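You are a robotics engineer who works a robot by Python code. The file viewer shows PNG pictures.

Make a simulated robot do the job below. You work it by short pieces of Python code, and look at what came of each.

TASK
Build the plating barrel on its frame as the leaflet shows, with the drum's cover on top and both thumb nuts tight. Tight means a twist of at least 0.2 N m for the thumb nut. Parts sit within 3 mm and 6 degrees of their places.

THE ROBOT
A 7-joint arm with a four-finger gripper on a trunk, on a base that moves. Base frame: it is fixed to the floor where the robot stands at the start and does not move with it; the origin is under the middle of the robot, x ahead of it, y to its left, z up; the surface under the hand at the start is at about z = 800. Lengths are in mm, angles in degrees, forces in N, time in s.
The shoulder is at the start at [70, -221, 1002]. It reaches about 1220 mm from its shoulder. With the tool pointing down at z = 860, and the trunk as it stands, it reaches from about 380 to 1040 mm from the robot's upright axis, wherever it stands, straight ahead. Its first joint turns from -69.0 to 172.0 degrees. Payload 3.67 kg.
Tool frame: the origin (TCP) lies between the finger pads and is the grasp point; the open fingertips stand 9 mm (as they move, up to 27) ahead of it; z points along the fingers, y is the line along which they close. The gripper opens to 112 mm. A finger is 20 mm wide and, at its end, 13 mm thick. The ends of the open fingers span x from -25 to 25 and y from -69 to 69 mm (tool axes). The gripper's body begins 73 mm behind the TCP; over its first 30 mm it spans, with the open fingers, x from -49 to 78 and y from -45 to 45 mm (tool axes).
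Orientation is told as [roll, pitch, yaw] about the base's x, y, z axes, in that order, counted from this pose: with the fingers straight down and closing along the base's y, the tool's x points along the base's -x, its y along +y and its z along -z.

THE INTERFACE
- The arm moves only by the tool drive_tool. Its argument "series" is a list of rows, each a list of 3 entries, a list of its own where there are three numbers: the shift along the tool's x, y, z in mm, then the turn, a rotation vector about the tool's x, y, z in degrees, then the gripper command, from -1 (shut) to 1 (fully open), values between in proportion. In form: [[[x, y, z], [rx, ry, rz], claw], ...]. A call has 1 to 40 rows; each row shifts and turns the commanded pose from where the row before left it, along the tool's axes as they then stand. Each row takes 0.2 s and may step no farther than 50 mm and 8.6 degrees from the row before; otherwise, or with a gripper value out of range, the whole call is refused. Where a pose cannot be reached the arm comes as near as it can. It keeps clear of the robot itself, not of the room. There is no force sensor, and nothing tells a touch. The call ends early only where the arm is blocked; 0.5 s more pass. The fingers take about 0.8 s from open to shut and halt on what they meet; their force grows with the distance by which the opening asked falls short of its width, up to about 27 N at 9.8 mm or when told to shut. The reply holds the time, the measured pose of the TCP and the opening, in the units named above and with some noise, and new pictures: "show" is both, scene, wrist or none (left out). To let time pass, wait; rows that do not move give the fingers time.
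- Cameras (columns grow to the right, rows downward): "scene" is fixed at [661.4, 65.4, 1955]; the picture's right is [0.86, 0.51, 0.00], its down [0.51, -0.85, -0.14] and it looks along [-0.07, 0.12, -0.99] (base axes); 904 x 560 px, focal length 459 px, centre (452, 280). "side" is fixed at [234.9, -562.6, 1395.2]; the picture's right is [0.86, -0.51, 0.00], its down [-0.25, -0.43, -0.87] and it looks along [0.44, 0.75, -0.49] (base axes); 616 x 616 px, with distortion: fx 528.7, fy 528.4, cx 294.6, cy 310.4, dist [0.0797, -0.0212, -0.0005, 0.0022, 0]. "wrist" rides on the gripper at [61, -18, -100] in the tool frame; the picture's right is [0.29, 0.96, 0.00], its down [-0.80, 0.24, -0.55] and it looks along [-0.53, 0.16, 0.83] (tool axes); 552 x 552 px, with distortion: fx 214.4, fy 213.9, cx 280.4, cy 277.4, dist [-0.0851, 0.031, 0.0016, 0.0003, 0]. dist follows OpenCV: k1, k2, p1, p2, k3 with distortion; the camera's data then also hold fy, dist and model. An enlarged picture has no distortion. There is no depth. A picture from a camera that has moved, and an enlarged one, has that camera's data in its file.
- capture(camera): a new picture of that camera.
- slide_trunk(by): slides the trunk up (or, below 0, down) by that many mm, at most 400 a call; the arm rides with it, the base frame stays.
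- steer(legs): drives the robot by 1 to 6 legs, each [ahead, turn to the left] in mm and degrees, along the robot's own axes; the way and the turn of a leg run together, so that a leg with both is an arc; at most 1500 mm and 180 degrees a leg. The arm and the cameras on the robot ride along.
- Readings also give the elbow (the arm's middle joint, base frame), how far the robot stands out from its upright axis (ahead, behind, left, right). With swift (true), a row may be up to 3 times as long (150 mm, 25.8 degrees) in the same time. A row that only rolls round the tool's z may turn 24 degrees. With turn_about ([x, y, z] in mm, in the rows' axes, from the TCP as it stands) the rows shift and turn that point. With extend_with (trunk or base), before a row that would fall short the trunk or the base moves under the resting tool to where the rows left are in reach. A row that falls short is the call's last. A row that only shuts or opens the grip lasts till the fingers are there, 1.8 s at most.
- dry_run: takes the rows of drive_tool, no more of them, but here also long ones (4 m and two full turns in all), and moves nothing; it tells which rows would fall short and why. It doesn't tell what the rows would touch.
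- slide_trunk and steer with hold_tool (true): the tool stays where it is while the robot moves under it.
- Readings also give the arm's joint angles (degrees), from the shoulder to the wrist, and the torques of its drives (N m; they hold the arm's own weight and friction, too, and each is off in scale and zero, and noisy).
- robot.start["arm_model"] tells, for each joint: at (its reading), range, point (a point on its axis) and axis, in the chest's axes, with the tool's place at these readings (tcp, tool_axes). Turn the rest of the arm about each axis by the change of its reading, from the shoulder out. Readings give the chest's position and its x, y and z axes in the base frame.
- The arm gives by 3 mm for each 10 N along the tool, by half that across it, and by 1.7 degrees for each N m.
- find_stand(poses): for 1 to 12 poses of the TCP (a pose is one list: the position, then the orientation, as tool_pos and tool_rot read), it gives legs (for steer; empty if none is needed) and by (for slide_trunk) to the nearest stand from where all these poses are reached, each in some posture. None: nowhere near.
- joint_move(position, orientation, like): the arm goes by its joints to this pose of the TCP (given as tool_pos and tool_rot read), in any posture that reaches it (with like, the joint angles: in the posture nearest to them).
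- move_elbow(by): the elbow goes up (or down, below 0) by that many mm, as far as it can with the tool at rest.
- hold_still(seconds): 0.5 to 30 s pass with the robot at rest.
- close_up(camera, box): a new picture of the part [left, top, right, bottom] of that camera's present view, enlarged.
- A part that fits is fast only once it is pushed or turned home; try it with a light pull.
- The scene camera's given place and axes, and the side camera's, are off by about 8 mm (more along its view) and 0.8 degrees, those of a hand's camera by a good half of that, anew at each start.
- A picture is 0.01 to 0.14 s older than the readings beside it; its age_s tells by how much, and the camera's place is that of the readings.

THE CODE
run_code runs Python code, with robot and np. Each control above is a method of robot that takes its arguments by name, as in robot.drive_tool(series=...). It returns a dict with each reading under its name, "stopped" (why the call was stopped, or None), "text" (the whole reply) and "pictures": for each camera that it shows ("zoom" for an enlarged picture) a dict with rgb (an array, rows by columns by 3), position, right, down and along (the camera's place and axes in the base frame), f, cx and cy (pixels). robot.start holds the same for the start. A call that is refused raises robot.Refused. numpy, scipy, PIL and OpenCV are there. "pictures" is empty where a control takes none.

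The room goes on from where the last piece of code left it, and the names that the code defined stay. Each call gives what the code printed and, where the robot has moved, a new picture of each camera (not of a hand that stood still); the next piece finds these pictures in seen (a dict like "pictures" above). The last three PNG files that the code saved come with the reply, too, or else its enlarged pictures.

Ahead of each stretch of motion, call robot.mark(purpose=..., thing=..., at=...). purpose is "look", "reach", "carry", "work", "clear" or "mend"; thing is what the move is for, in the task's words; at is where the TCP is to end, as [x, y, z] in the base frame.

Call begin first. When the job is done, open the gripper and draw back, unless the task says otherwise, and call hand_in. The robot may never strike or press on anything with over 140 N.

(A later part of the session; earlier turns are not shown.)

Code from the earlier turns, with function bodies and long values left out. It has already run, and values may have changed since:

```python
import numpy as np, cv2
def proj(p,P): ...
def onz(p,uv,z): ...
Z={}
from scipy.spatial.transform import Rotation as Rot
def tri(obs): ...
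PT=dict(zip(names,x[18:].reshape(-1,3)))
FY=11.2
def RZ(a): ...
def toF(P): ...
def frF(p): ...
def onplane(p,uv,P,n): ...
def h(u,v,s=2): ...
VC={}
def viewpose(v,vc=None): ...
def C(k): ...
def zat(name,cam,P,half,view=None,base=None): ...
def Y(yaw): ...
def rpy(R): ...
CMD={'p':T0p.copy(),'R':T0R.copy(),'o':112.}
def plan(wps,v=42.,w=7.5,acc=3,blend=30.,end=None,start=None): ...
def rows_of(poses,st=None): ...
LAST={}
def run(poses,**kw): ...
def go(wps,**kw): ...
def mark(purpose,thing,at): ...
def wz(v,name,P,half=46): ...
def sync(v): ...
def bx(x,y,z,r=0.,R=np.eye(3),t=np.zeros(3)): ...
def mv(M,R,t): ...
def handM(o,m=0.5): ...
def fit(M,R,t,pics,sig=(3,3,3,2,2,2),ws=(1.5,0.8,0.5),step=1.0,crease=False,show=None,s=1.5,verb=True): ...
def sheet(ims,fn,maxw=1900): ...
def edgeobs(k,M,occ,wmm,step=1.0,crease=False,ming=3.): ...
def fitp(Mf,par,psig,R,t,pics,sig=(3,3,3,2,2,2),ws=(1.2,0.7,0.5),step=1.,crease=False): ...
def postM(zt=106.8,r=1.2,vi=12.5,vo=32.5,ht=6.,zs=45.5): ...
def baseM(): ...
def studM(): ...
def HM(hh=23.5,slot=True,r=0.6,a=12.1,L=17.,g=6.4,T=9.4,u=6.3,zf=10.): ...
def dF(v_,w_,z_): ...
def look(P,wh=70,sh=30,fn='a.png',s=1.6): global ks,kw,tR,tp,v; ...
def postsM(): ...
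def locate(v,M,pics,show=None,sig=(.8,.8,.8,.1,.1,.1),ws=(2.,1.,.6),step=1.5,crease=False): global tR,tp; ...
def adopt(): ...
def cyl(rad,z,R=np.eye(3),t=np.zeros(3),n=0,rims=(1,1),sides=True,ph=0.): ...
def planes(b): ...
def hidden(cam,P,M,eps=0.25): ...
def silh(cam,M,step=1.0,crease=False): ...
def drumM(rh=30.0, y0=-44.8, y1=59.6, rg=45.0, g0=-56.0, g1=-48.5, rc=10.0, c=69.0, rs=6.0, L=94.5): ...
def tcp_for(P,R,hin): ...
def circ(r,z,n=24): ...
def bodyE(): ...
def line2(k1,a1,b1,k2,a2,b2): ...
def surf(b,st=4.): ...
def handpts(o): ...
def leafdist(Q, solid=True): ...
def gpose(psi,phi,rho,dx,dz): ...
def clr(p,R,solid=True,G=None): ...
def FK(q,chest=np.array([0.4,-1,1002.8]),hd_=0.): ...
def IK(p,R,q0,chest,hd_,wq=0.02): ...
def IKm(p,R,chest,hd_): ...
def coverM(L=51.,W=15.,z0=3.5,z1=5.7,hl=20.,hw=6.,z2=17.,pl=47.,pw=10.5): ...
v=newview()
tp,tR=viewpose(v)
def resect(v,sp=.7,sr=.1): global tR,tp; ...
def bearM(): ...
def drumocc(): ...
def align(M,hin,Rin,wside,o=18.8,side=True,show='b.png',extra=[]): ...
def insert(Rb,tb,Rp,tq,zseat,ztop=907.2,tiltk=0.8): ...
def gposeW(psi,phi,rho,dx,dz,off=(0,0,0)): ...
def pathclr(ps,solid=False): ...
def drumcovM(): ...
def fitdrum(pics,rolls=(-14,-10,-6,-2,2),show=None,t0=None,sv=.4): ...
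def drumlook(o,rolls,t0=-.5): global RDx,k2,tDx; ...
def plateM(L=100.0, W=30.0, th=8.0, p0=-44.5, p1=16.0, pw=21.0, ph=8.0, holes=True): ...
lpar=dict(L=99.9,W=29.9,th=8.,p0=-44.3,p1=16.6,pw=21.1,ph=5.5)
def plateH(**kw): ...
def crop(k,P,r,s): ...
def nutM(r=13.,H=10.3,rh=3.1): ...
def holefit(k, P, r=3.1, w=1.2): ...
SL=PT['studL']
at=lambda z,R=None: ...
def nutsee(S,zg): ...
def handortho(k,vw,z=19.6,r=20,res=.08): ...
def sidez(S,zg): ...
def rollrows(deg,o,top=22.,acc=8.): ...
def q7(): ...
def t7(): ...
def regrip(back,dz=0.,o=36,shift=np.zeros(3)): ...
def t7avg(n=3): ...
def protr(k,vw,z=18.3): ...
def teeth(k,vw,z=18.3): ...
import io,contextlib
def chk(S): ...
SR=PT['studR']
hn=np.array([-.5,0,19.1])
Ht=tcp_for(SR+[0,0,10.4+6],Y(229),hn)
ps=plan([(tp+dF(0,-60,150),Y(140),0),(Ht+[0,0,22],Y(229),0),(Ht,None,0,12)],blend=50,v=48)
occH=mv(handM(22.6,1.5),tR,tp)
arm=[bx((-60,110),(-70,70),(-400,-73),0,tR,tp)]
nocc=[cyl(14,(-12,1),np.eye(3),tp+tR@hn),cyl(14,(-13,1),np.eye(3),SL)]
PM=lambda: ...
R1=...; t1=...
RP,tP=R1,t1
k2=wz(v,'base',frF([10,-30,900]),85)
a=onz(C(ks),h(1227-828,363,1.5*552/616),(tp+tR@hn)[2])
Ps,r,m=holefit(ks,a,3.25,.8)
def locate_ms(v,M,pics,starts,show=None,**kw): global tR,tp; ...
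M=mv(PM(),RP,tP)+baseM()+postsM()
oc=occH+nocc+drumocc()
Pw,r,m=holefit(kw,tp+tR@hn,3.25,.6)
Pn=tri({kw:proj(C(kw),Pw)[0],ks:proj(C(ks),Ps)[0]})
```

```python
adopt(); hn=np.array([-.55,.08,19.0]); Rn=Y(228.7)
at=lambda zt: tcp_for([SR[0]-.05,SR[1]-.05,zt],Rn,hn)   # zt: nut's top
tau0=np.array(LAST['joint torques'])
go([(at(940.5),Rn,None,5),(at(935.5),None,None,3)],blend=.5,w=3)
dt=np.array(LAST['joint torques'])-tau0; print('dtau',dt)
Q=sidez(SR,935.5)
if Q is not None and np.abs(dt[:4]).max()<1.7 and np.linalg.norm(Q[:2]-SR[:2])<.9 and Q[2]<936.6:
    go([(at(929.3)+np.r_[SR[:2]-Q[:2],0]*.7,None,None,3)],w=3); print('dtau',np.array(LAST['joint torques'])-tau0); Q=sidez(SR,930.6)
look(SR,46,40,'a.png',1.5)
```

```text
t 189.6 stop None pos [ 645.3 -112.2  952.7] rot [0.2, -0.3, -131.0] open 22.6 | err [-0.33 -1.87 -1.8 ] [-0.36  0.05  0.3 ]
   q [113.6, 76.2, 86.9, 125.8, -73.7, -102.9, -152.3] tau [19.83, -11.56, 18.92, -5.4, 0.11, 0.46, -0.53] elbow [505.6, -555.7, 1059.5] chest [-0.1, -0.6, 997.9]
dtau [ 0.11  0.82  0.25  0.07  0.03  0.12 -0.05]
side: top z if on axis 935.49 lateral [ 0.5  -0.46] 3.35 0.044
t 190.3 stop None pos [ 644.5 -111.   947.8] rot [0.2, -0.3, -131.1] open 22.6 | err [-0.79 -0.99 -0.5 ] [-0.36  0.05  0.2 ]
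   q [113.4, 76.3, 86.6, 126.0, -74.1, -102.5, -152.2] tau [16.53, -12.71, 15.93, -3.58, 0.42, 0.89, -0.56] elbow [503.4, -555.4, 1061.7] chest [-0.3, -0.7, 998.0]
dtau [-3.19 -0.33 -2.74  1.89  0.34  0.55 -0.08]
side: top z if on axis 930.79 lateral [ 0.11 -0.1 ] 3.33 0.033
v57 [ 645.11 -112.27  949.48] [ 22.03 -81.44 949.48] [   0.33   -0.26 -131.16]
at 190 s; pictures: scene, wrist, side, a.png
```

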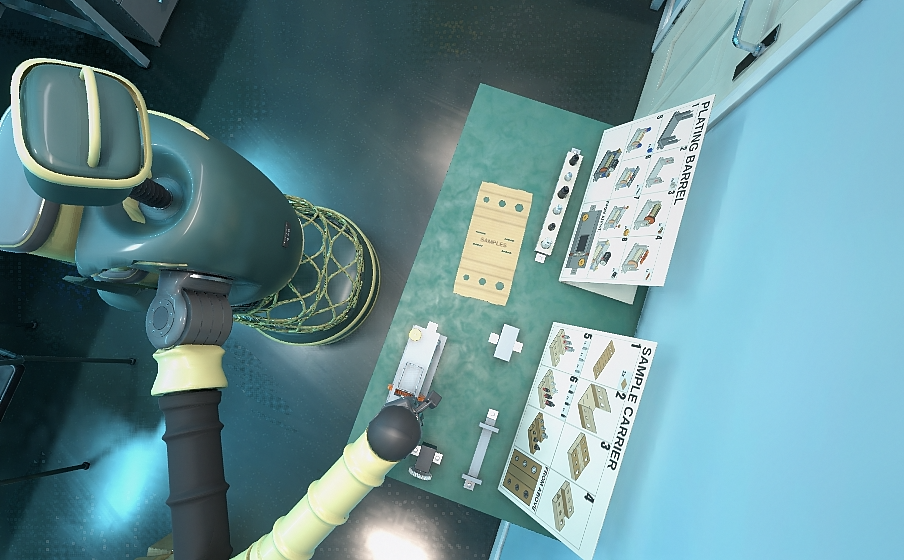

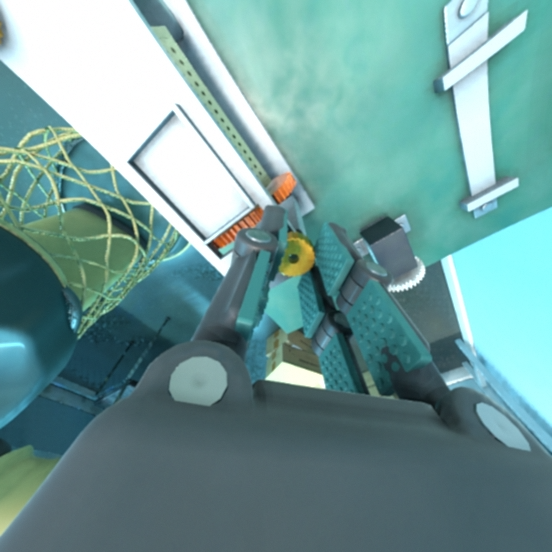

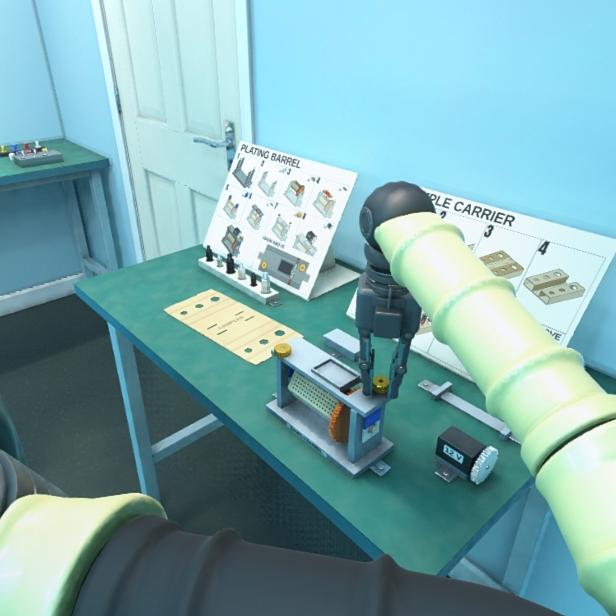

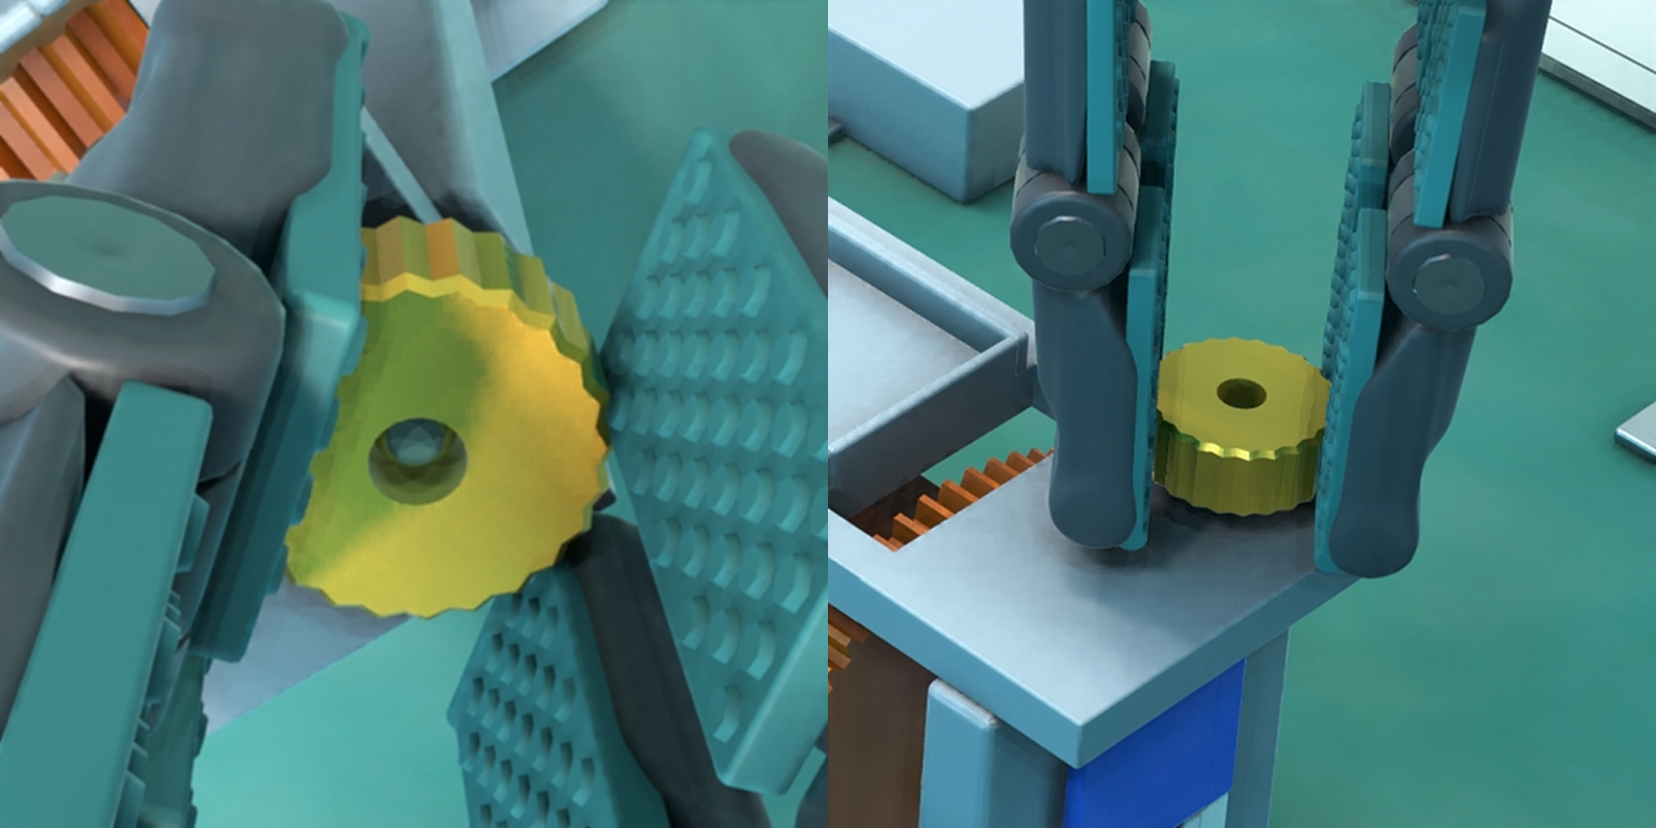

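```python
def regrip2(back,zup,zg,o=34):
    p=CMD['p'].copy(); R=CMD['R'].copy(); pu=np.r_[p[:2],zup]; pg=np.r_[p[:2],zg]
    ps=[(p,R,o),(pu,R,o)]+[(pu,S,o) for _,S,_ in rollrows(-back,o,top=23.9,acc=12)]
    Rl=ps[-1][1]; ps+=[(pg,Rl,28),(pg,Rl,0)]
    run(ps)
mark('work','thumb nut',CMD['p'])
run(rollrows(320,0,top=23.9,acc=12)); tot2=320
regrip2(320,952,949.3)
Q=sidez(SR,929.9); look(SR,46,40,None); teeth(kw,v)
if Q is not None and Q[2]<930.2:
    for i in range(3):
        run(rollrows(320,0,top=23.9,acc=12)); tot2+=320
        if abs(t7()+.55)>.2: break
        regrip2(320,952,(949.0,948.7,947.2)[i])
    Q=sidez(SR,927.2)
look(SR,46,40,'a.png',1.5); teeth(kw,v); protr(kw,v); print(tot2)
```

```text
t 193.8 stop None pos [ 645.8 -111.5  949.2] rot [0.0, -0.1, -91.2] open 22.6 | err [ 0.51 -1.49  0.9 ] [-0.1  0.   0.1]
   q [122.1, 76.2, 76.3, 126.3, -73.6, -99.7, 167.1] tau [18.26, -16.59, 17.1, -3.86, 0.35, 0.83, -0.53] elbow [496.2, -559.3, 1078.7] chest [0.4, -1.0, 1002.2]
t 198.6 stop None pos [ 646.  -111.4  949.1] rot [-0.1, -0.1, -131.1] open 22.6 | err [ 0.71 -1.39 -0.2 ] [-0.01  0.14  0.2 ]
   q [111.9, 76.6, 87.6, 126.2, -74.4, -102.1, -152.5] tau [19.66, -11.0, 18.45, -4.63, 0.05, 0.39, -0.51] elbow [502.0, -558.1, 1062.1] chest [0.6, -1.8, 1002.2]
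side: top z if on axis 929.92 lateral [ 0.11 -0.1 ] 3.36 0.029
v58 [ 644.87 -110.    948.97] [ 22.21 -79.16 948.97] [  -0.18   -0.21 -130.97]
v58_hand best n 24 phase -2.2 amp 0.24 centre [-0.3  -0.14 18.3 ]
t 202.1 stop None pos [ 645.6 -110.8  947.8] rot [-0.3, 0.0, -91.2] open 22.6 | err [ 0.31 -0.79 -1.5 ] [0.01 0.3  0.1 ]
   q [123.5, 76.0, 75.2, 126.0, -72.9, -99.8, 167.0] tau [20.7, -16.86, 19.56, -4.94, 0.2, 0.84, -0.52] elbow [495.0, -561.3, 1078.9] chest [1.4, -0.2, 996.8]
t 206.9 stop None pos [ 645.6 -110.7  947.7] rot [0.3, 0.0, -131.0] open 23.5 | err [ 0.31 -0.69 -1.3 ] [-0.2  -0.23  0.3 ]
   q [115.0, 76.2, 85.3, 126.0, -73.7, -102.3, -152.4] tau [20.51, -12.7, 19.49, -5.47, 0.31, 0.41, -0.53] elbow [500.1, -555.7, 1054.6] chest [0.7, -0.2, 992.9]
t 210.9 stop None pos [ 644.9 -111.5  946.5] rot [0.0, 0.1, -91.3] open 23.5 | err [-0.39 -1.49 -2.5 ] [ 0.1 -0.   0. ]
   q [125.1, 75.9, 73.4, 126.1, -72.9, -99.3, 167.0] tau [22.81, -17.97, 21.63, -6.32, -0.05, 0.64, -0.56] elbow [493.0, -560.1, 1079.0] chest [1.0, -1.8, 996.1]
t 215.7 stop None pos [ 645.  -111.8  949.3] rot [0.0, -0.2, -131.4] open 23.8 | err [-0.29 -1.79  0.6 ] [-0.15  0.13 -0.1 ]
   q [116.4, 76.0, 83.9, 125.7, -73.2, -102.3, -152.2] tau [19.44, -15.07, 18.15, -4.67, 0.24, 0.99, -0.47] elbow [500.0, -558.1, 1060.3] chest [0.2, -0.1, 992.4]
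t 219.3 stop None pos [ 644.9 -111.2  948. ] rot [0.0, 0.1, -91.3] open 23.8 | err [-0.39 -1.19 -0.7 ] [ 0.1 -0.   0. ]
   q [124.5, 75.9, 74.3, 126.1, -72.9, -99.6, 167.1] tau [20.47, -19.37, 19.51, -4.5, 0.73, 1.27, -0.52] elbow [494.7, -558.1, 1078.4] chest [1.7, -0.2, 996.4]
t 224.1 stop None pos [ 644.9 -112.6  946.9] rot [0.2, -0.2, -131.1] open 24.0 | err [-0.39 -2.59 -0.3 ] [-0.28 -0.02  0.2 ]
   q [114.4, 76.1, 85.7, 125.9, -73.8, -102.5, -152.2] tau [20.3, -14.25, 19.26, -4.58, 0.24, 0.99, -0.49] elbow [501.7, -554.9, 1057.5] chest [0.8, -1.5, 993.6]
no hole seen
v59 [ 644.94 -111.39  947.99] [ 22.03 -80.54 947.99] [   0.21   -0.4  -131.19]
v59_hand best n 22 phase 0.7 amp 0.16 centre [-0.42 -0.24 18.3 ]
v59_hand hole r 2.61 (0.073) tip r 2.47 (0.085) protrusion 0.04
1280
at 224 s; pictures: scene, wrist, side, a.png
```

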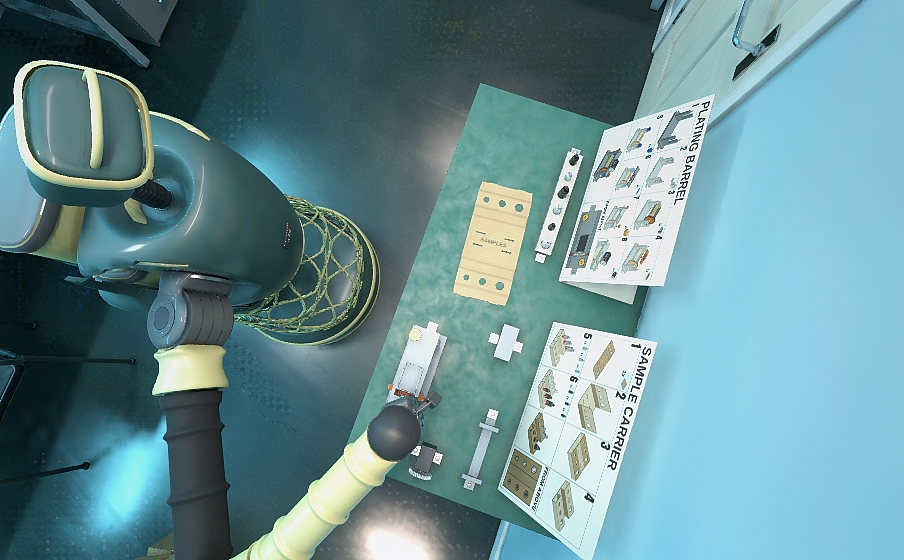

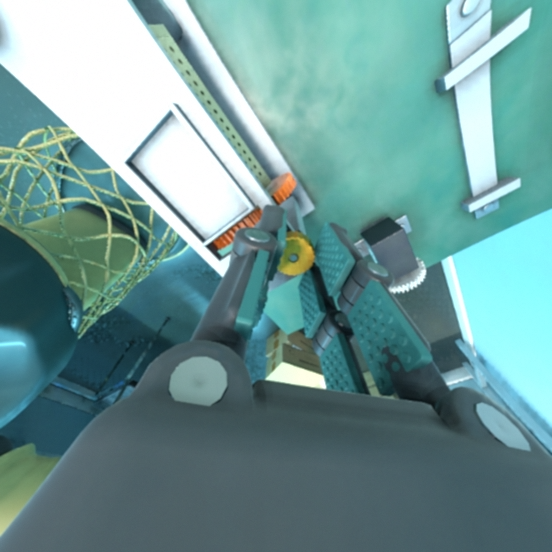

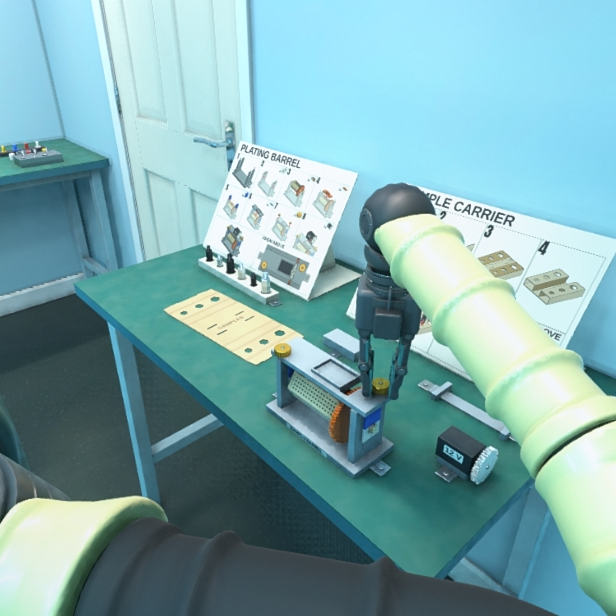

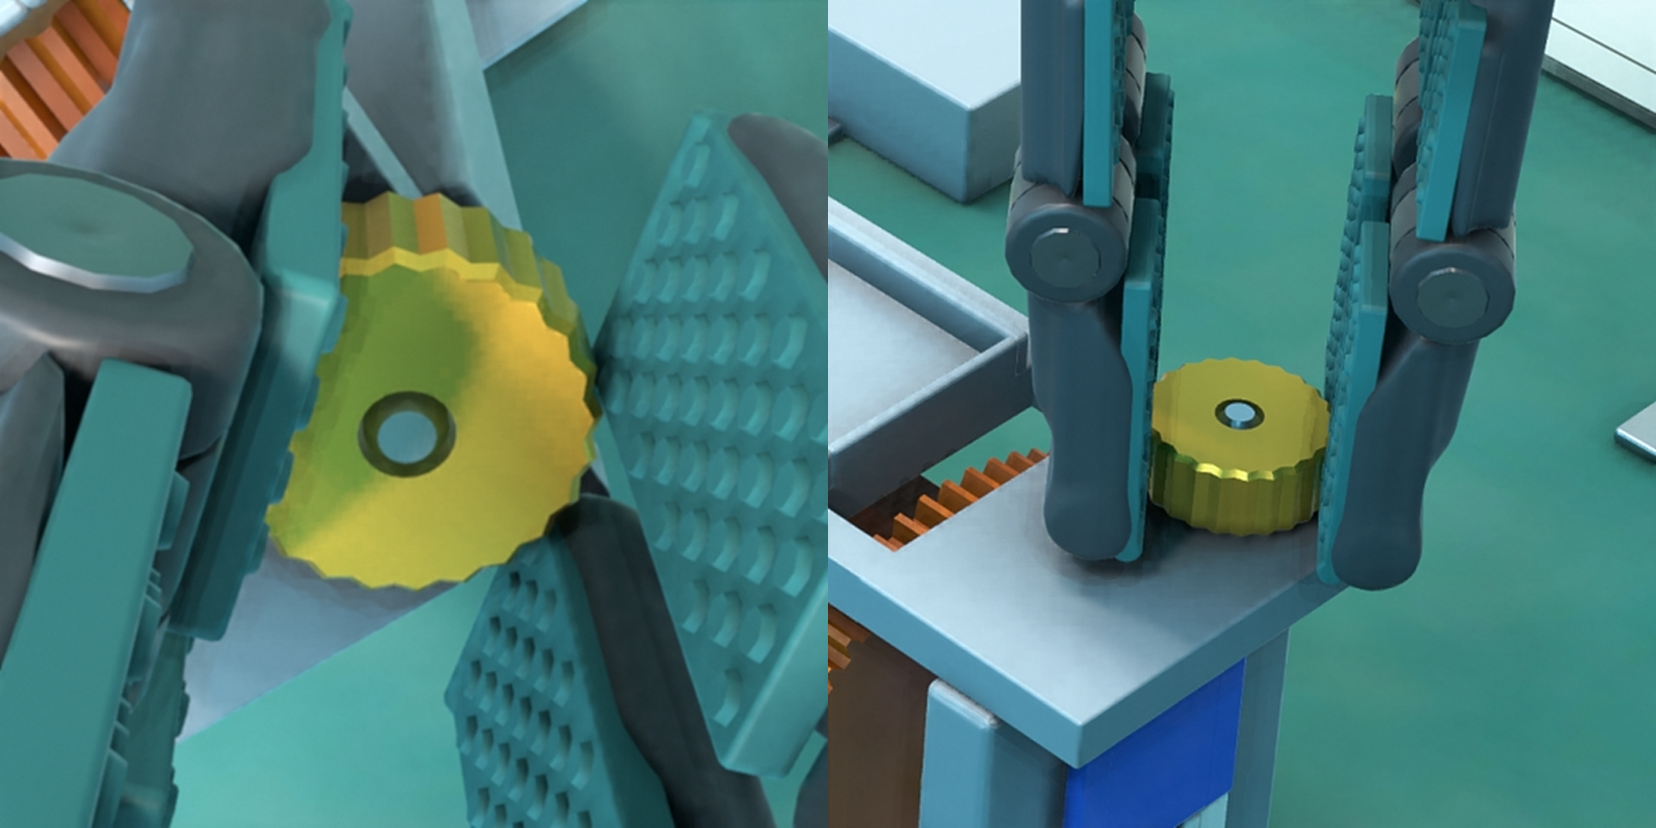

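```python
def protr(k,vw,z=20.3):
    p,R=viewpose(vw); best=None
    for x0 in (-1.1,-.4,.3):
        Ph,r,m=holefit(k,p+R@np.array([x0,0,z]),3.35,.25)
        if best is None or abs(r-3.35)+m<best[0]: best=(abs(r-3.35)+m,Ph,r,m)
    _,Ph,r,m=best
    Pt,r2,m2=holefit(k,Ph+R@np.array([-.5,.15,0]),2.05,.25)
    c=C(k)['position']; d=Ph-c; dh=np.linalg.norm(d[:2]); e=d[:2]/dh
    s=(Pt-Ph)[:2]@e; hgt=s/(dh+s)*(-d[2])
    print(k,'hole r %.2f (%.3f) tip r %.2f (%.3f) protrusion %.2f'%(r,m,r2,m2,hgt),R.T@(Ph-p)); return hgt
protr(kw,v); vs=[v]
for d in (190,50,30,25,25):
    run(rollrows(d,0,top=20,acc=10)); tot2+=d; look(SR,46,40,None); protr(kw,v); vs.append(v)
    print('  ',tot2,'t7 %.2f'%(t7()+.53))
    if t7()+.53>.42: break
sheet([handortho(x+'_hand',x,20.3,r=17) for x in vs],'a.png')
```

```text
v59_hand hole r 3.35 (0.020) tip r 2.02 (0.017) protrusion 0.34 [-0.56 -0.03 20.3 ]
t 226.9 stop None pos [ 644.8 -112.7  946.4] rot [0.0, 0.2, 38.7] open 23.6 | err [-0.49 -2.69 -0.8 ] [-0.13  0.16  0.  ]
   q [119.9, 76.2, 79.5, 126.0, -73.2, -100.8, 37.5] tau [19.93, -15.67, 19.55, -4.67, 0.14, 0.73, -0.49] elbow [495.6, -558.4, 1066.3] chest [0.8, -1.4, 994.1]
v60 [ 645.6  -111.31  945.67] [ 22.69 -80.59 945.67] [ 0.05 -0.05 38.66]
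v60_hand hole r 3.36 (0.019) tip r 2.03 (0.016) protrusion 0.93 [-0.43 -0.02 20.3 ]
   1470 t7 0.04
t 228.0 stop None pos [ 645.7 -111.2  946. ] rot [-0.1, 0.1, -11.3] open 23.6 | err [ 0.41 -1.19 -1.2 ] [-0.08  0.12  0.  ]
   q [122.4, 75.9, 76.9, 125.9, -72.8, -100.4, 87.3] tau [20.5, -17.49, 19.86, -4.54, 0.53, 1.46, -0.48] elbow [498.1, -557.3, 1074.1] chest [0.9, -1.5, 992.9]
v61 [ 644.12 -111.14  946.99] [ 21.26 -80.15 946.99] [ -0.12  -0.03 -11.39]
v61_hand hole r 3.37 (0.031) tip r 2.02 (0.019) protrusion 1.01 [-0.47 -0.04 20.3 ]
   1520 t7 0.05
t 229.0 stop None pos [ 645.7 -111.2  946. ] rot [-0.2, -0.1, -41.1] open 23.1 | err [ 0.41 -1.19 -1.2 ] [-0.22  0.06  0.2 ]
   q [124.7, 75.8, 74.3, 125.9, -72.6, -99.9, 116.9] tau [19.82, -17.98, 19.71, -5.53, 0.38, 0.75, -0.45] elbow [494.8, -559.8, 1073.9] chest [0.6, -1.3, 993.1]
v62 [ 644.89 -111.62  946.4 ] [ 21.93 -80.76 946.4 ] [ -0.22  -0.15 -41.18]
v62_hand hole r 3.35 (0.024) tip r 2.03 (0.019) protrusion 1.07 [-0.46 -0.07 20.3 ]
   1550 t7 0.08
t 230.1 stop None pos [ 645.8 -111.2  946. ] rot [-0.2, -0.1, -65.9] open 22.8 | err [ 0.51 -1.19 -1.2 ] [-0.17  0.14  0.4 ]
   q [124.9, 75.7, 74.1, 125.8, -72.5, -99.9, 141.5] tau [20.27, -17.55, 19.53, -5.41, 0.18, 0.77, -0.35] elbow [496.7, -561.8, 1075.1] chest [0.6, -1.3, 992.6]
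v63 [ 644.51 -110.55  946.63] [ 21.76 -79.64 946.63] [ -0.26  -0.1  -65.9 ]
v63_hand hole r 3.35 (0.019) tip r 2.03 (0.024) protrusion 1.14 [-0.43 -0.06 20.3 ]
   1575 t7 0.18
t 231.2 stop None pos [ 645.8 -111.2  946. ] rot [-0.3, -0.1, -90.6] open 22.8 | err [ 0.51 -1.19 -1.2 ] [-0.1  0.3  0.7]
   q [126.8, 75.6, 72.0, 125.8, -72.2, -99.3, 166.1] tau [20.5, -18.71, 19.33, -5.48, 0.19, 0.66, -0.28] elbow [494.7, -558.1, 1081.3] chest [0.6, -1.3, 992.6]
v64 [ 644.27 -110.66  946.97] [ 21.5  -79.71 946.97] [ -0.28  -0.14 -90.69]
v64_hand hole r 3.28 (0.058) tip r 2.01 (0.026) protrusion 0.93 [-0.5  -0.02 20.3 ]
   1600 t7 0.25
at 231 s; pictures: scene, wrist, side, a.png
```

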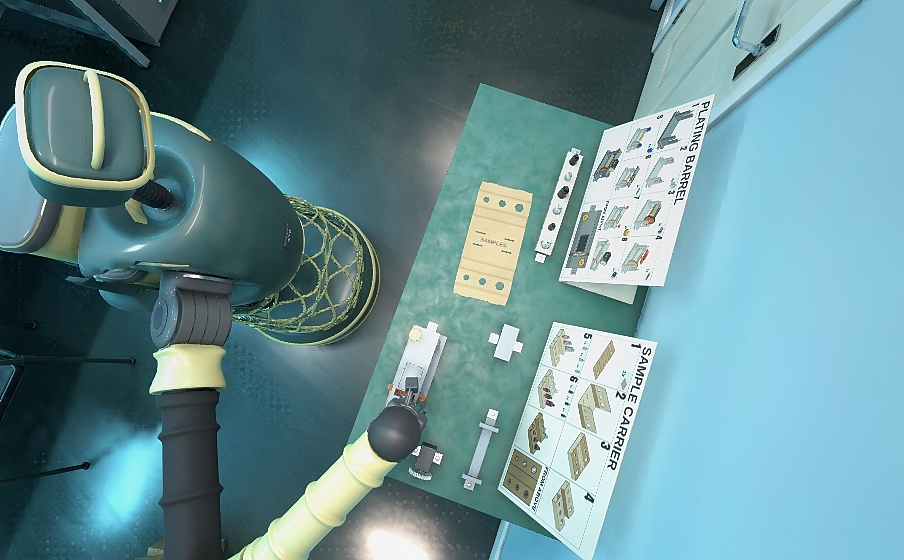

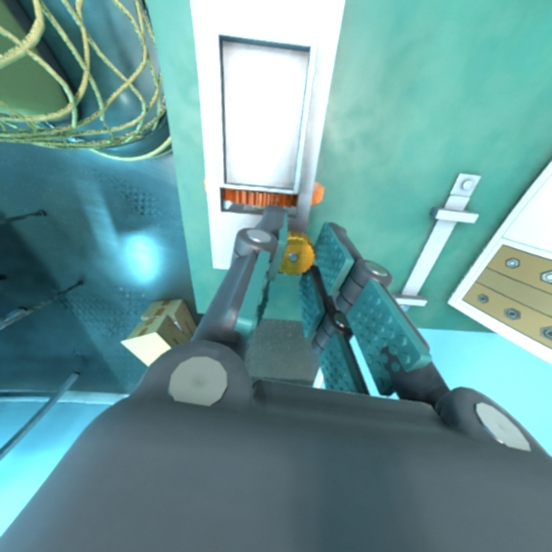

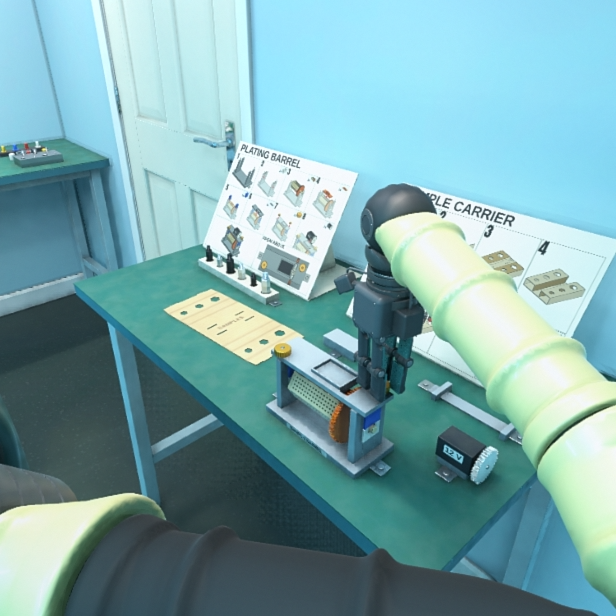

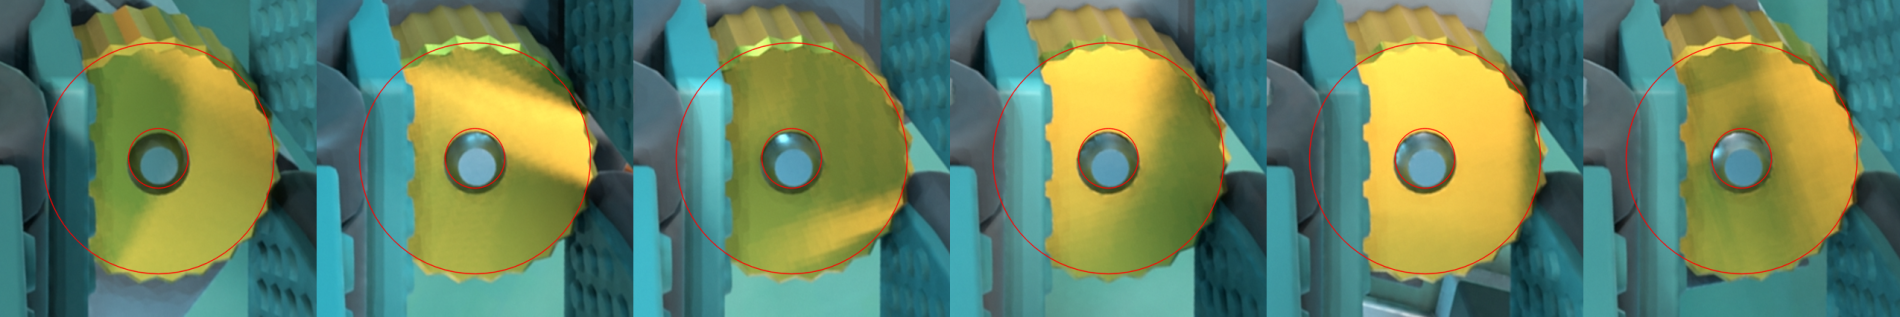

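```python
regrip2(255,952,947.0); look(SR,46,40,None); protr(kw,v); vs=[v]
for d in (40,20,15,15,15):
    run(rollrows(d,0,top=20,acc=10)); tot2+=d; look(SR,46,40,None); protr(kw,v); vs.append(v)
    print('  ',tot2,'t7 %.2f'%(t7()+.53))
    if t7()+.53>.42: break
sheet([handortho(x+'_hand',x,20.3,r=17) for x in vs],'a.png')
```

```text
t 235.6 stop None pos [ 645.7 -111.2  946.3] rot [0.2, -0.4, 164.1] open 24.7 | err [ 0.41 -1.19 -0.7 ] [-0.08  0.44  0.4 ]
   q [118.4, 76.0, 81.5, 125.7, -73.0, -101.7, -87.9] tau [19.3, -15.87, 18.72, -5.0, 0.19, 1.08, -0.49] elbow [498.5, -553.9, 1063.5] chest [0.0, -1.5, 991.2]
v65 [ 644.51 -111.79  948.  ] [ 21.53 -80.86 948.  ] [  0.2   -0.31 164.14]
v65_hand hole r 3.33 (0.021) tip r 2.03 (0.022) protrusion 1.13 [-0.11 -0.11 20.29]
t 236.6 stop None pos [ 645.8 -111.2  946.3] rot [0.4, -0.2, 124.5] open 24.7 | err [ 0.51 -1.19 -0.7 ] [-0.06  0.44  0.8 ]
   q [120.2, 75.9, 79.9, 125.6, -72.6, -101.5, -48.3] tau [20.65, -15.89, 19.11, -5.12, 0.06, 0.65, -0.29] elbow [496.1, -555.0, 1063.5] chest [0.3, -1.5, 988.7]
v66 [ 646.06 -111.08  946.48] [ 23.19 -80.44 946.48] [  0.35  -0.25 124.36]
v66_hand hole r 3.32 (0.014) tip r 2.04 (0.022) protrusion 1.15 [-0.13 -0.09 20.3 ]
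   1640 t7 0.24
t 237.3 stop None pos [ 645.8 -111.2  946.2] rot [0.3, 0.0, 104.7] open 24.7 | err [ 0.51 -1.19 -0.8 ] [-0.07  0.29  1.  ]
   q [121.7, 75.9, 78.2, 125.6, -72.4, -101.1, -28.8] tau [20.69, -16.33, 19.27, -5.24, 0.17, 0.78, -0.08] elbow [500.0, -556.2, 1068.2] chest [0.3, -1.5, 988.7]
v67 [ 644.6  -110.54  948.47] [ 21.84 -79.65 948.47] [  0.39  -0.13 104.79]
v67_hand hole r 3.31 (0.015) tip r 2.06 (0.026) protrusion 1.20 [-0.11 -0.12 20.3 ]
   1660 t7 0.45
at 237 s; pictures: scene, wrist, side, a.png
```

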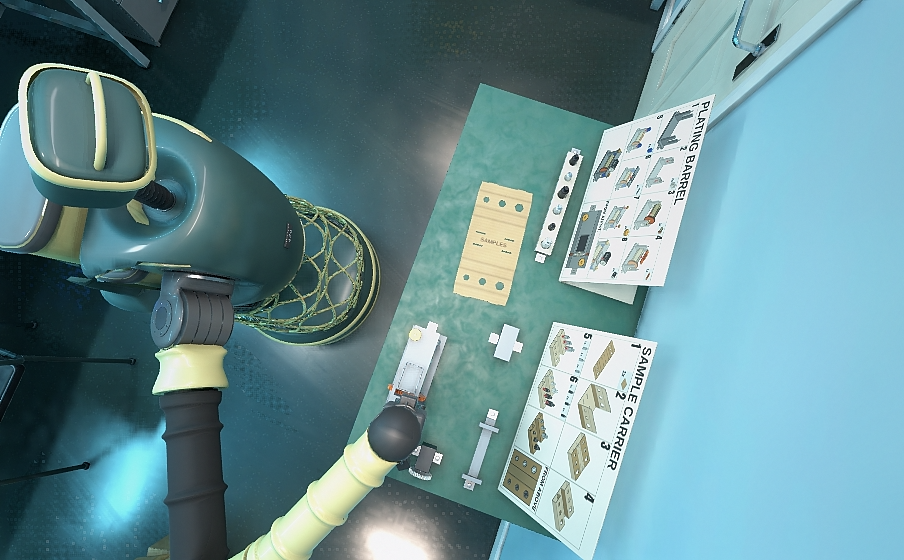

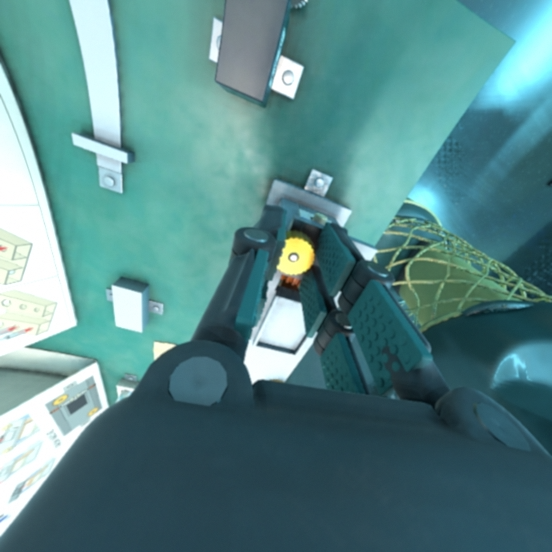

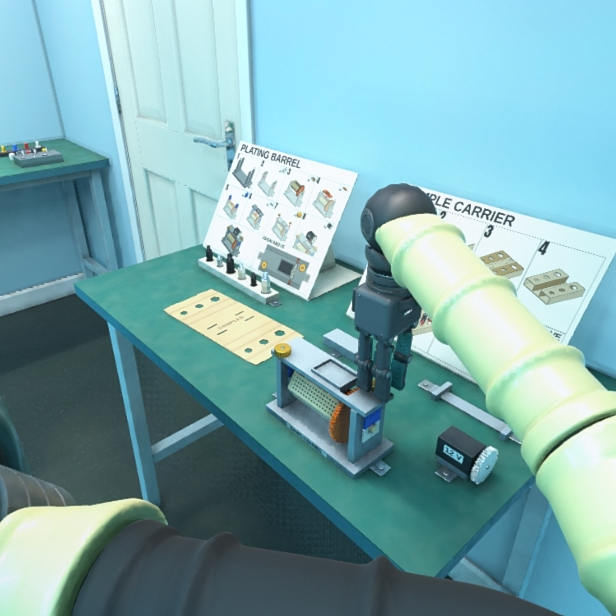

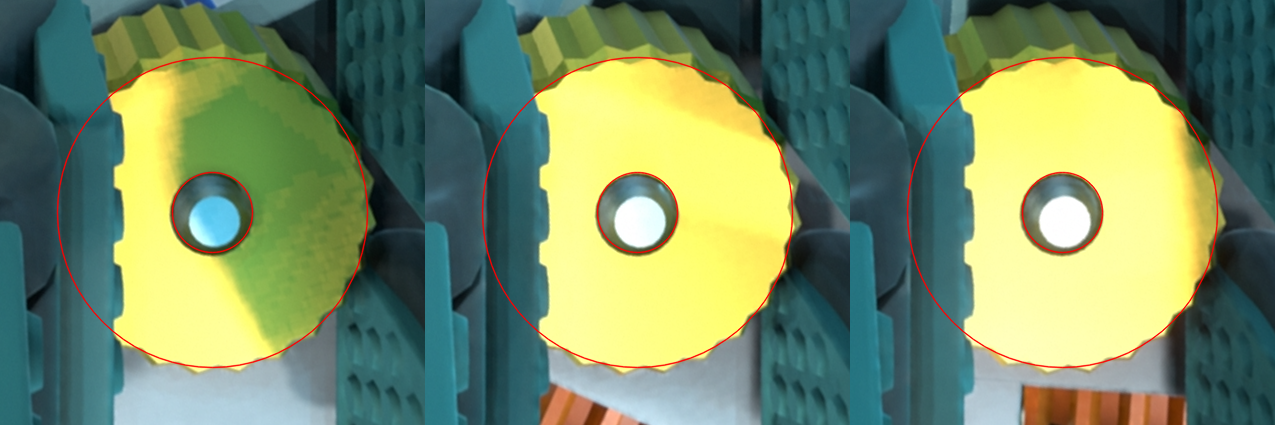

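```python
run(rollrows(15,0,top=20,acc=10)); tot2+=15; look(SR,46,40,None); protr(kw,v); print('t7 %.2f'%(t7()+.53))
RY90=Rot.from_euler('x',90,degrees=True).as_matrix()   # local z -> -w
def motM(W=18.,L=27.5,H=36.,g0=33.,g1=41.,gz=18.,gr=26.6):
    # origin: middle of the underside; x away, y left
    return [bx((-W,W),(-L,L),(0,H),1.0),cyl(gr,(g0,g1),RY90,np.array([0,0,gz]))]
c=np.mean([[72.5,-153.1],[106.7,-153.1],[108.1,-206.5],[73,-207.5]],0)
Rm=RZ(FY+1); tm=frF([c[0],c[1],811.6])
par,Rm,tm=fitp(lambda **k: motM(**k)[:1],dict(W=17.8,L=27.3,H=36.),dict(W=.8,L=.8,H=1.5),Rm,tm,[('d_mot',mv(motM()[1:],Rm,tm)),('s_mot',[])],sig=(1,1,1,.1,.1,2),crease=True)
print(toF(tm),Rot.from_matrix(RZ(FY).T@Rm).as_rotvec(degrees=True)); mpar=par
fit(motM(**mpar)[:1],Rm,tm,[('d_mot',mv(motM()[1:],Rm,tm)),('s_mot',[])],sig=(.01,)*6,ws=(.6,),crease=True,show='a.png',s=1.4)
a=tri({'d_mot':h(651,566,1.4),'s_mot':h(1336-862,392,1.1)}); print(Rm.T@(a-tm))
print(Rm.T@(onplane(C('d_mot'),h(651,566,1.4),tm,Rm[:,0])-tm))
```

```text
t 238.0 stop None pos [ 645.8 -111.2  946.3] rot [0.2, 0.0, 89.6] open 24.7 | err [ 0.51 -1.19 -0.7 ] [0.  0.2 0.9]
   q [122.8, 75.8, 77.0, 125.6, -72.3, -100.7, -13.7] tau [20.76, -17.13, 19.3, -6.03, 0.33, 0.72, -0.03] elbow [497.5, -559.6, 1071.8] chest [0.3, -1.5, 988.7]
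v68 [ 646.05 -111.33  947.26] [ 23.13 -80.69 947.26] [ 0.29 -0.06 89.48]
v68_hand hole r 3.30 (0.016) tip r 2.08 (0.018) protrusion 1.22 [-0.13 -0.11 20.3 ]
t7 0.50
{'W': 17.8, 'L': 27.39, 'H': 35.83} 0.7262280452812127
[  90.04 -179.74  812.41] [ 0.06  0.09 -0.19]
fit d [ 0. -0.  0.  0.  0.  0.] sd [0.01 0.01 0.01 0.01 0.01 0.01] n [175, 231] mad 0.07
[  4.01 -39.26  11.87]
[  0.   -44.17  18.5 ]
at 238 s; pictures: scene, wrist, side, a.png
```

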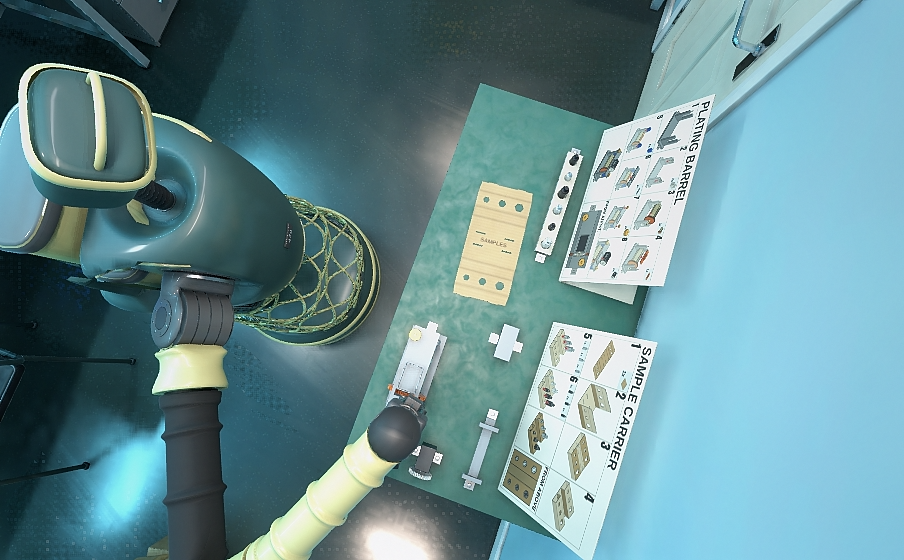

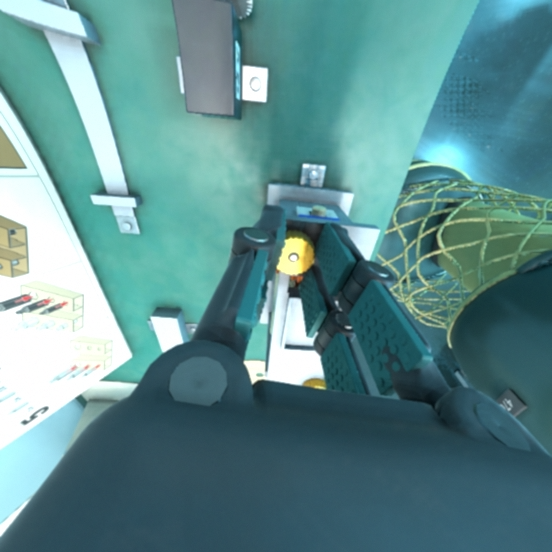

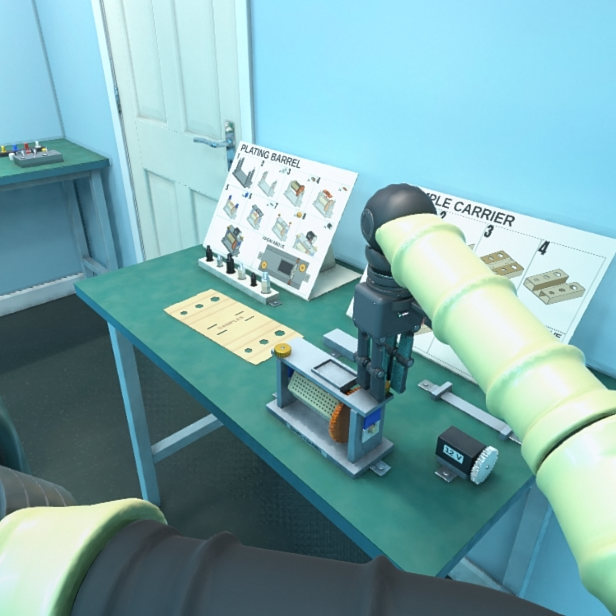

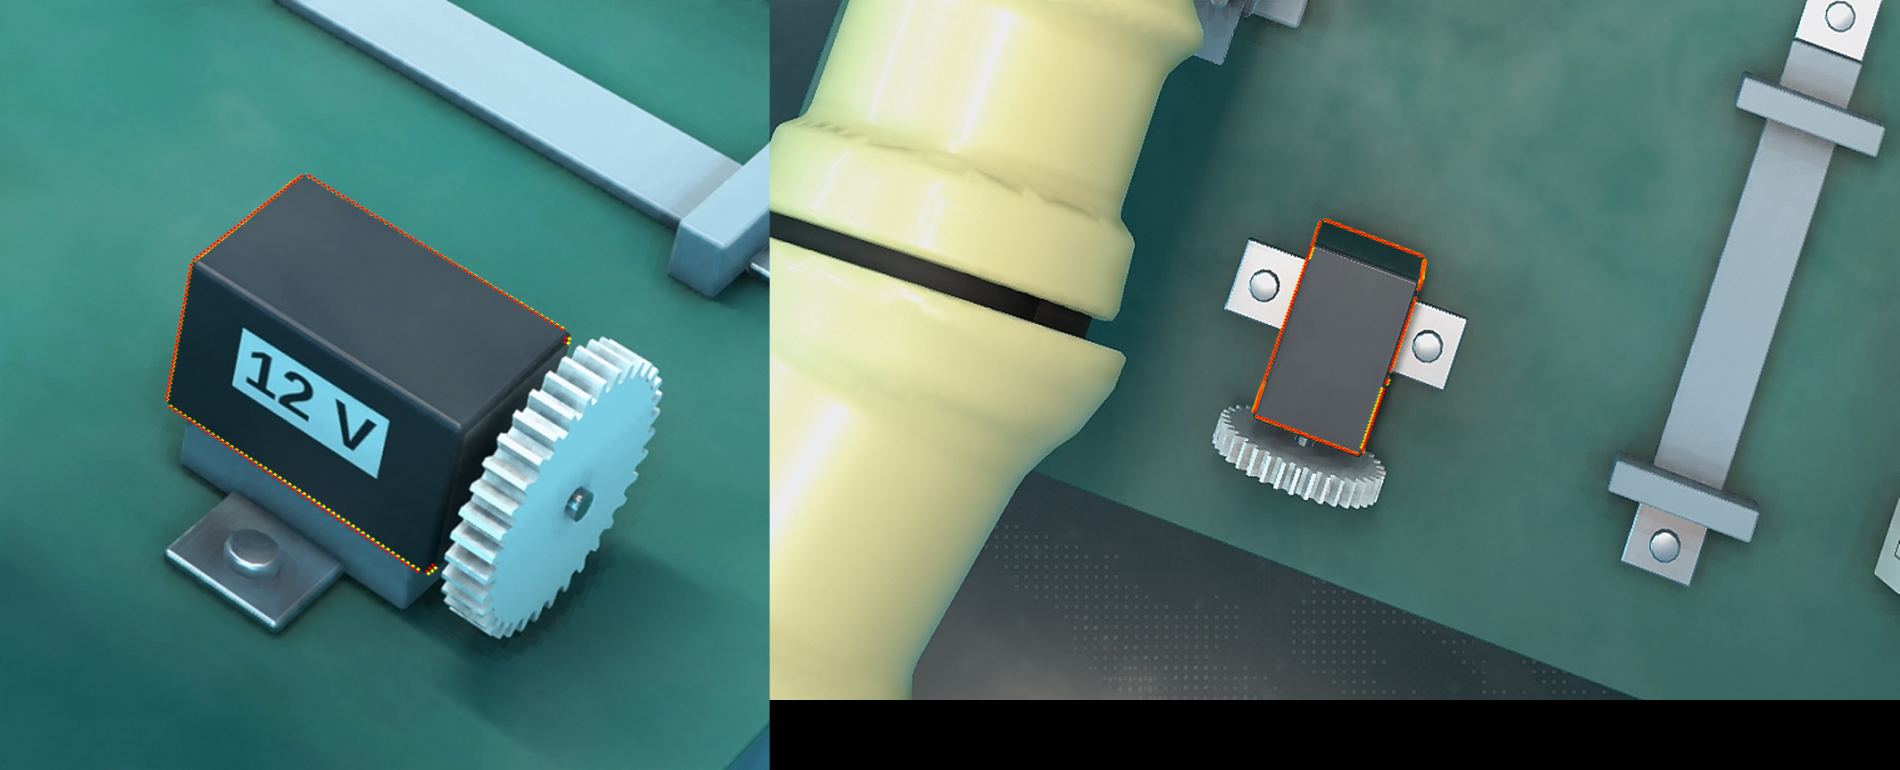

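```python
def faceortho(k,O,ex,ez,r,res):
    g=np.arange(-r,r,res); Zz,X=np.meshgrid(-g,g,indexing='ij')
    P=O+X.ravel()[:,None]*ex+Zz.ravel()[:,None]*ez; uv=proj(C(k),P).reshape(*X.shape,2).astype(np.float32)
    return cv2.remap(Z[k]['rgb'],uv[...,0],uv[...,1],cv2.INTER_CUBIC)
def gearview(k,O,R,r,res,rt,n):
    im=faceortho(k,O,R[:,0],R[:,2],r,res); c=im.shape[0]/2
    for i in range(n):
        a=2*np.pi*i/n; cv2.circle(im,(int(c+rt/res*np.sin(a)),int(c-rt/res*np.cos(a))),2,(255,0,0),-1)
    cv2.drawMarker(im,(int(c),int(c)),(255,0,0)); return im
A=gearview('d_mot',tm+Rm@np.array([0,-42.3,18]),Rm,32,.075,27,34)
B=gearview('d_dr',frF([-.3,-56.4,863.8]),RZ(FY),52,.12,46.5,60)
sheet([A,B],'a.png')
```

```text
at 238 s; pictures: a.png
```

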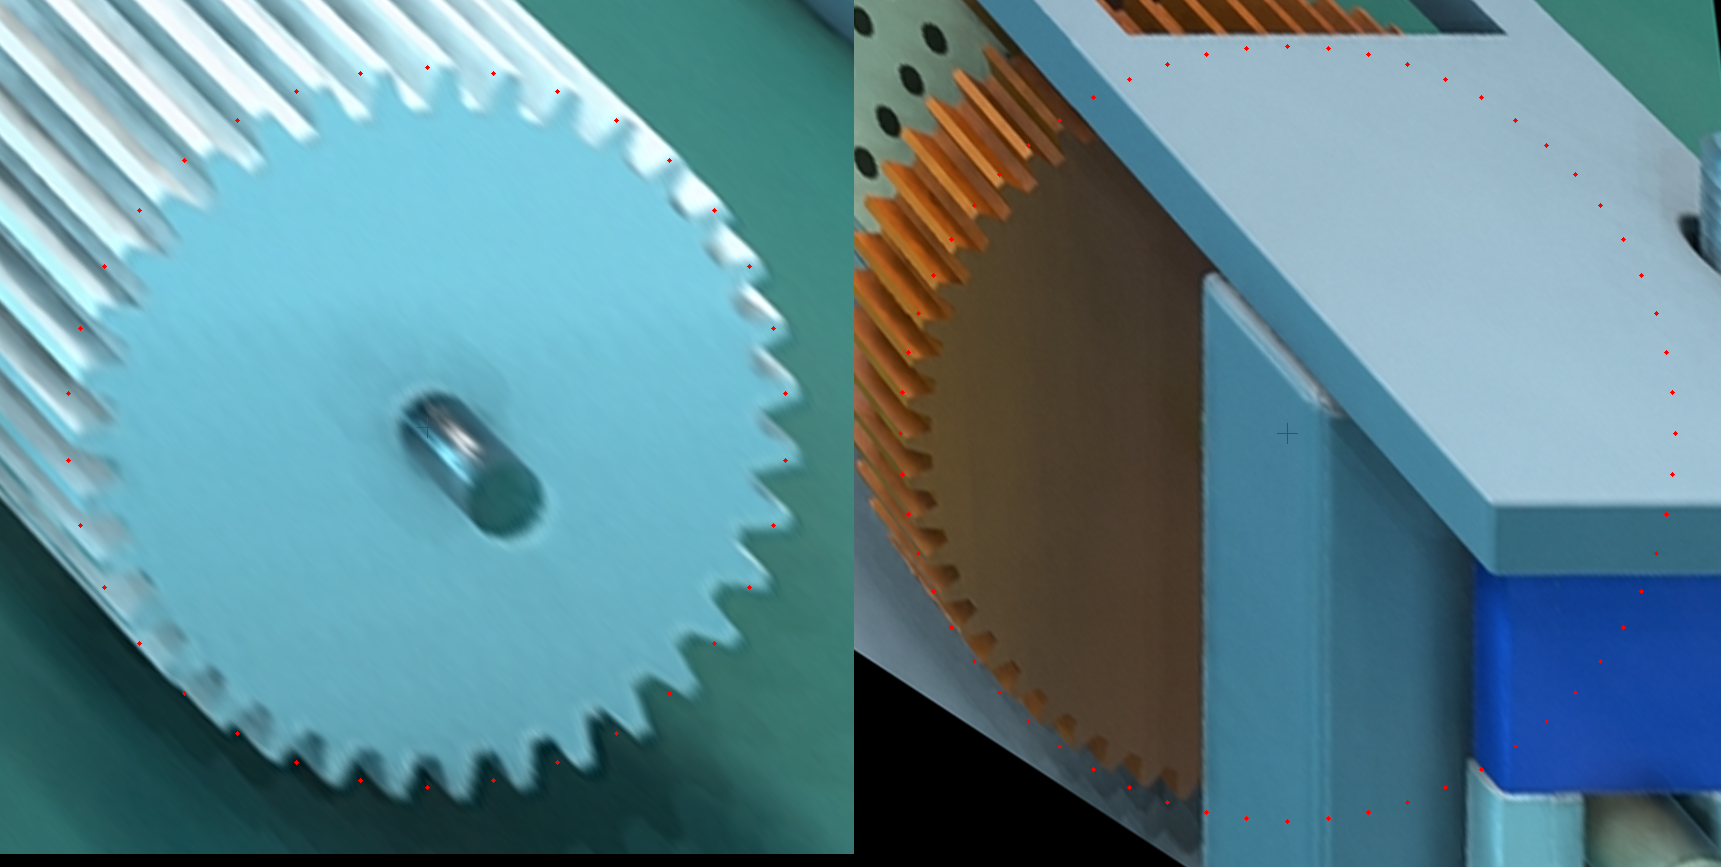

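```python
p0=CMD['p'].copy()
mark('clear','thumb nut',p0+[0,0,28])
run([(p0,CMD['R'].copy(),36)])
Gm=tm+[0,0,37.0]; Rg=Y(FY-.2+90)
ps=plan([(p0+[0,0,30],None,42),(Gm+[0,0,112],Rg,56),(Gm+[0,0,36],None,56)],blend=24)
for p,R,o in ps: print(np.round(toF(p)),round(rpy(R)[2]),round(o),end='; ')
mark('reach','motor',Gm)
run(ps)
look(tm+[0,0,25],90,48,'a.png',1.5)
```

```text
t 239.3 stop None pos [ 644.7 -112.   946.3] rot [0.3, -0.1, 88.9] open 35.4 | err [-0.59 -1.99 -0.7 ] [0.11 0.3  0.2 ]
   q [122.8, 75.9, 76.9, 125.6, -72.3, -100.6, -13.2] tau [19.16, -16.81, 18.35, -4.97, 0.05, 0.42, -0.46] elbow [497.5, -559.6, 1071.8] chest [0.2, -1.3, 988.7]
[ 23. -79. 953.] 89 37; [ 23. -80. 969.] 89 41; [  38. -102.  973.] 91 45; [  58. -132.  969.] 95 49; [  79. -163.  964.] 98 54; [  90. -180.  936.] 100 56; [  90. -180.  908.] 100 56; [  90. -180.  891.] 100 56; [  90. -180.  885.] 100 56; t 241.4 stop None pos [ 730.4 -198.6  884.4] rot [0.2, 0.2, 100.3] open 56.3 | err [ 0.46 -2.11 -1.01] [-0.23  0.16 -0.03]
   q [120.9, 82.4, 69.9, 117.4, -81.6, -97.7, -40.2] tau [19.04, -18.24, 20.77, -2.59, 0.07, 0.42, -0.48] elbow [459.9, -592.7, 1036.8] chest [-0.2, -0.8, 995.2]
v69 [ 730.91 -197.13  882.89] [  90.88 -180.55  882.89] [  0.23  -0.02 100.35]
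at 241 s; pictures: scene, wrist, side, a.png
```

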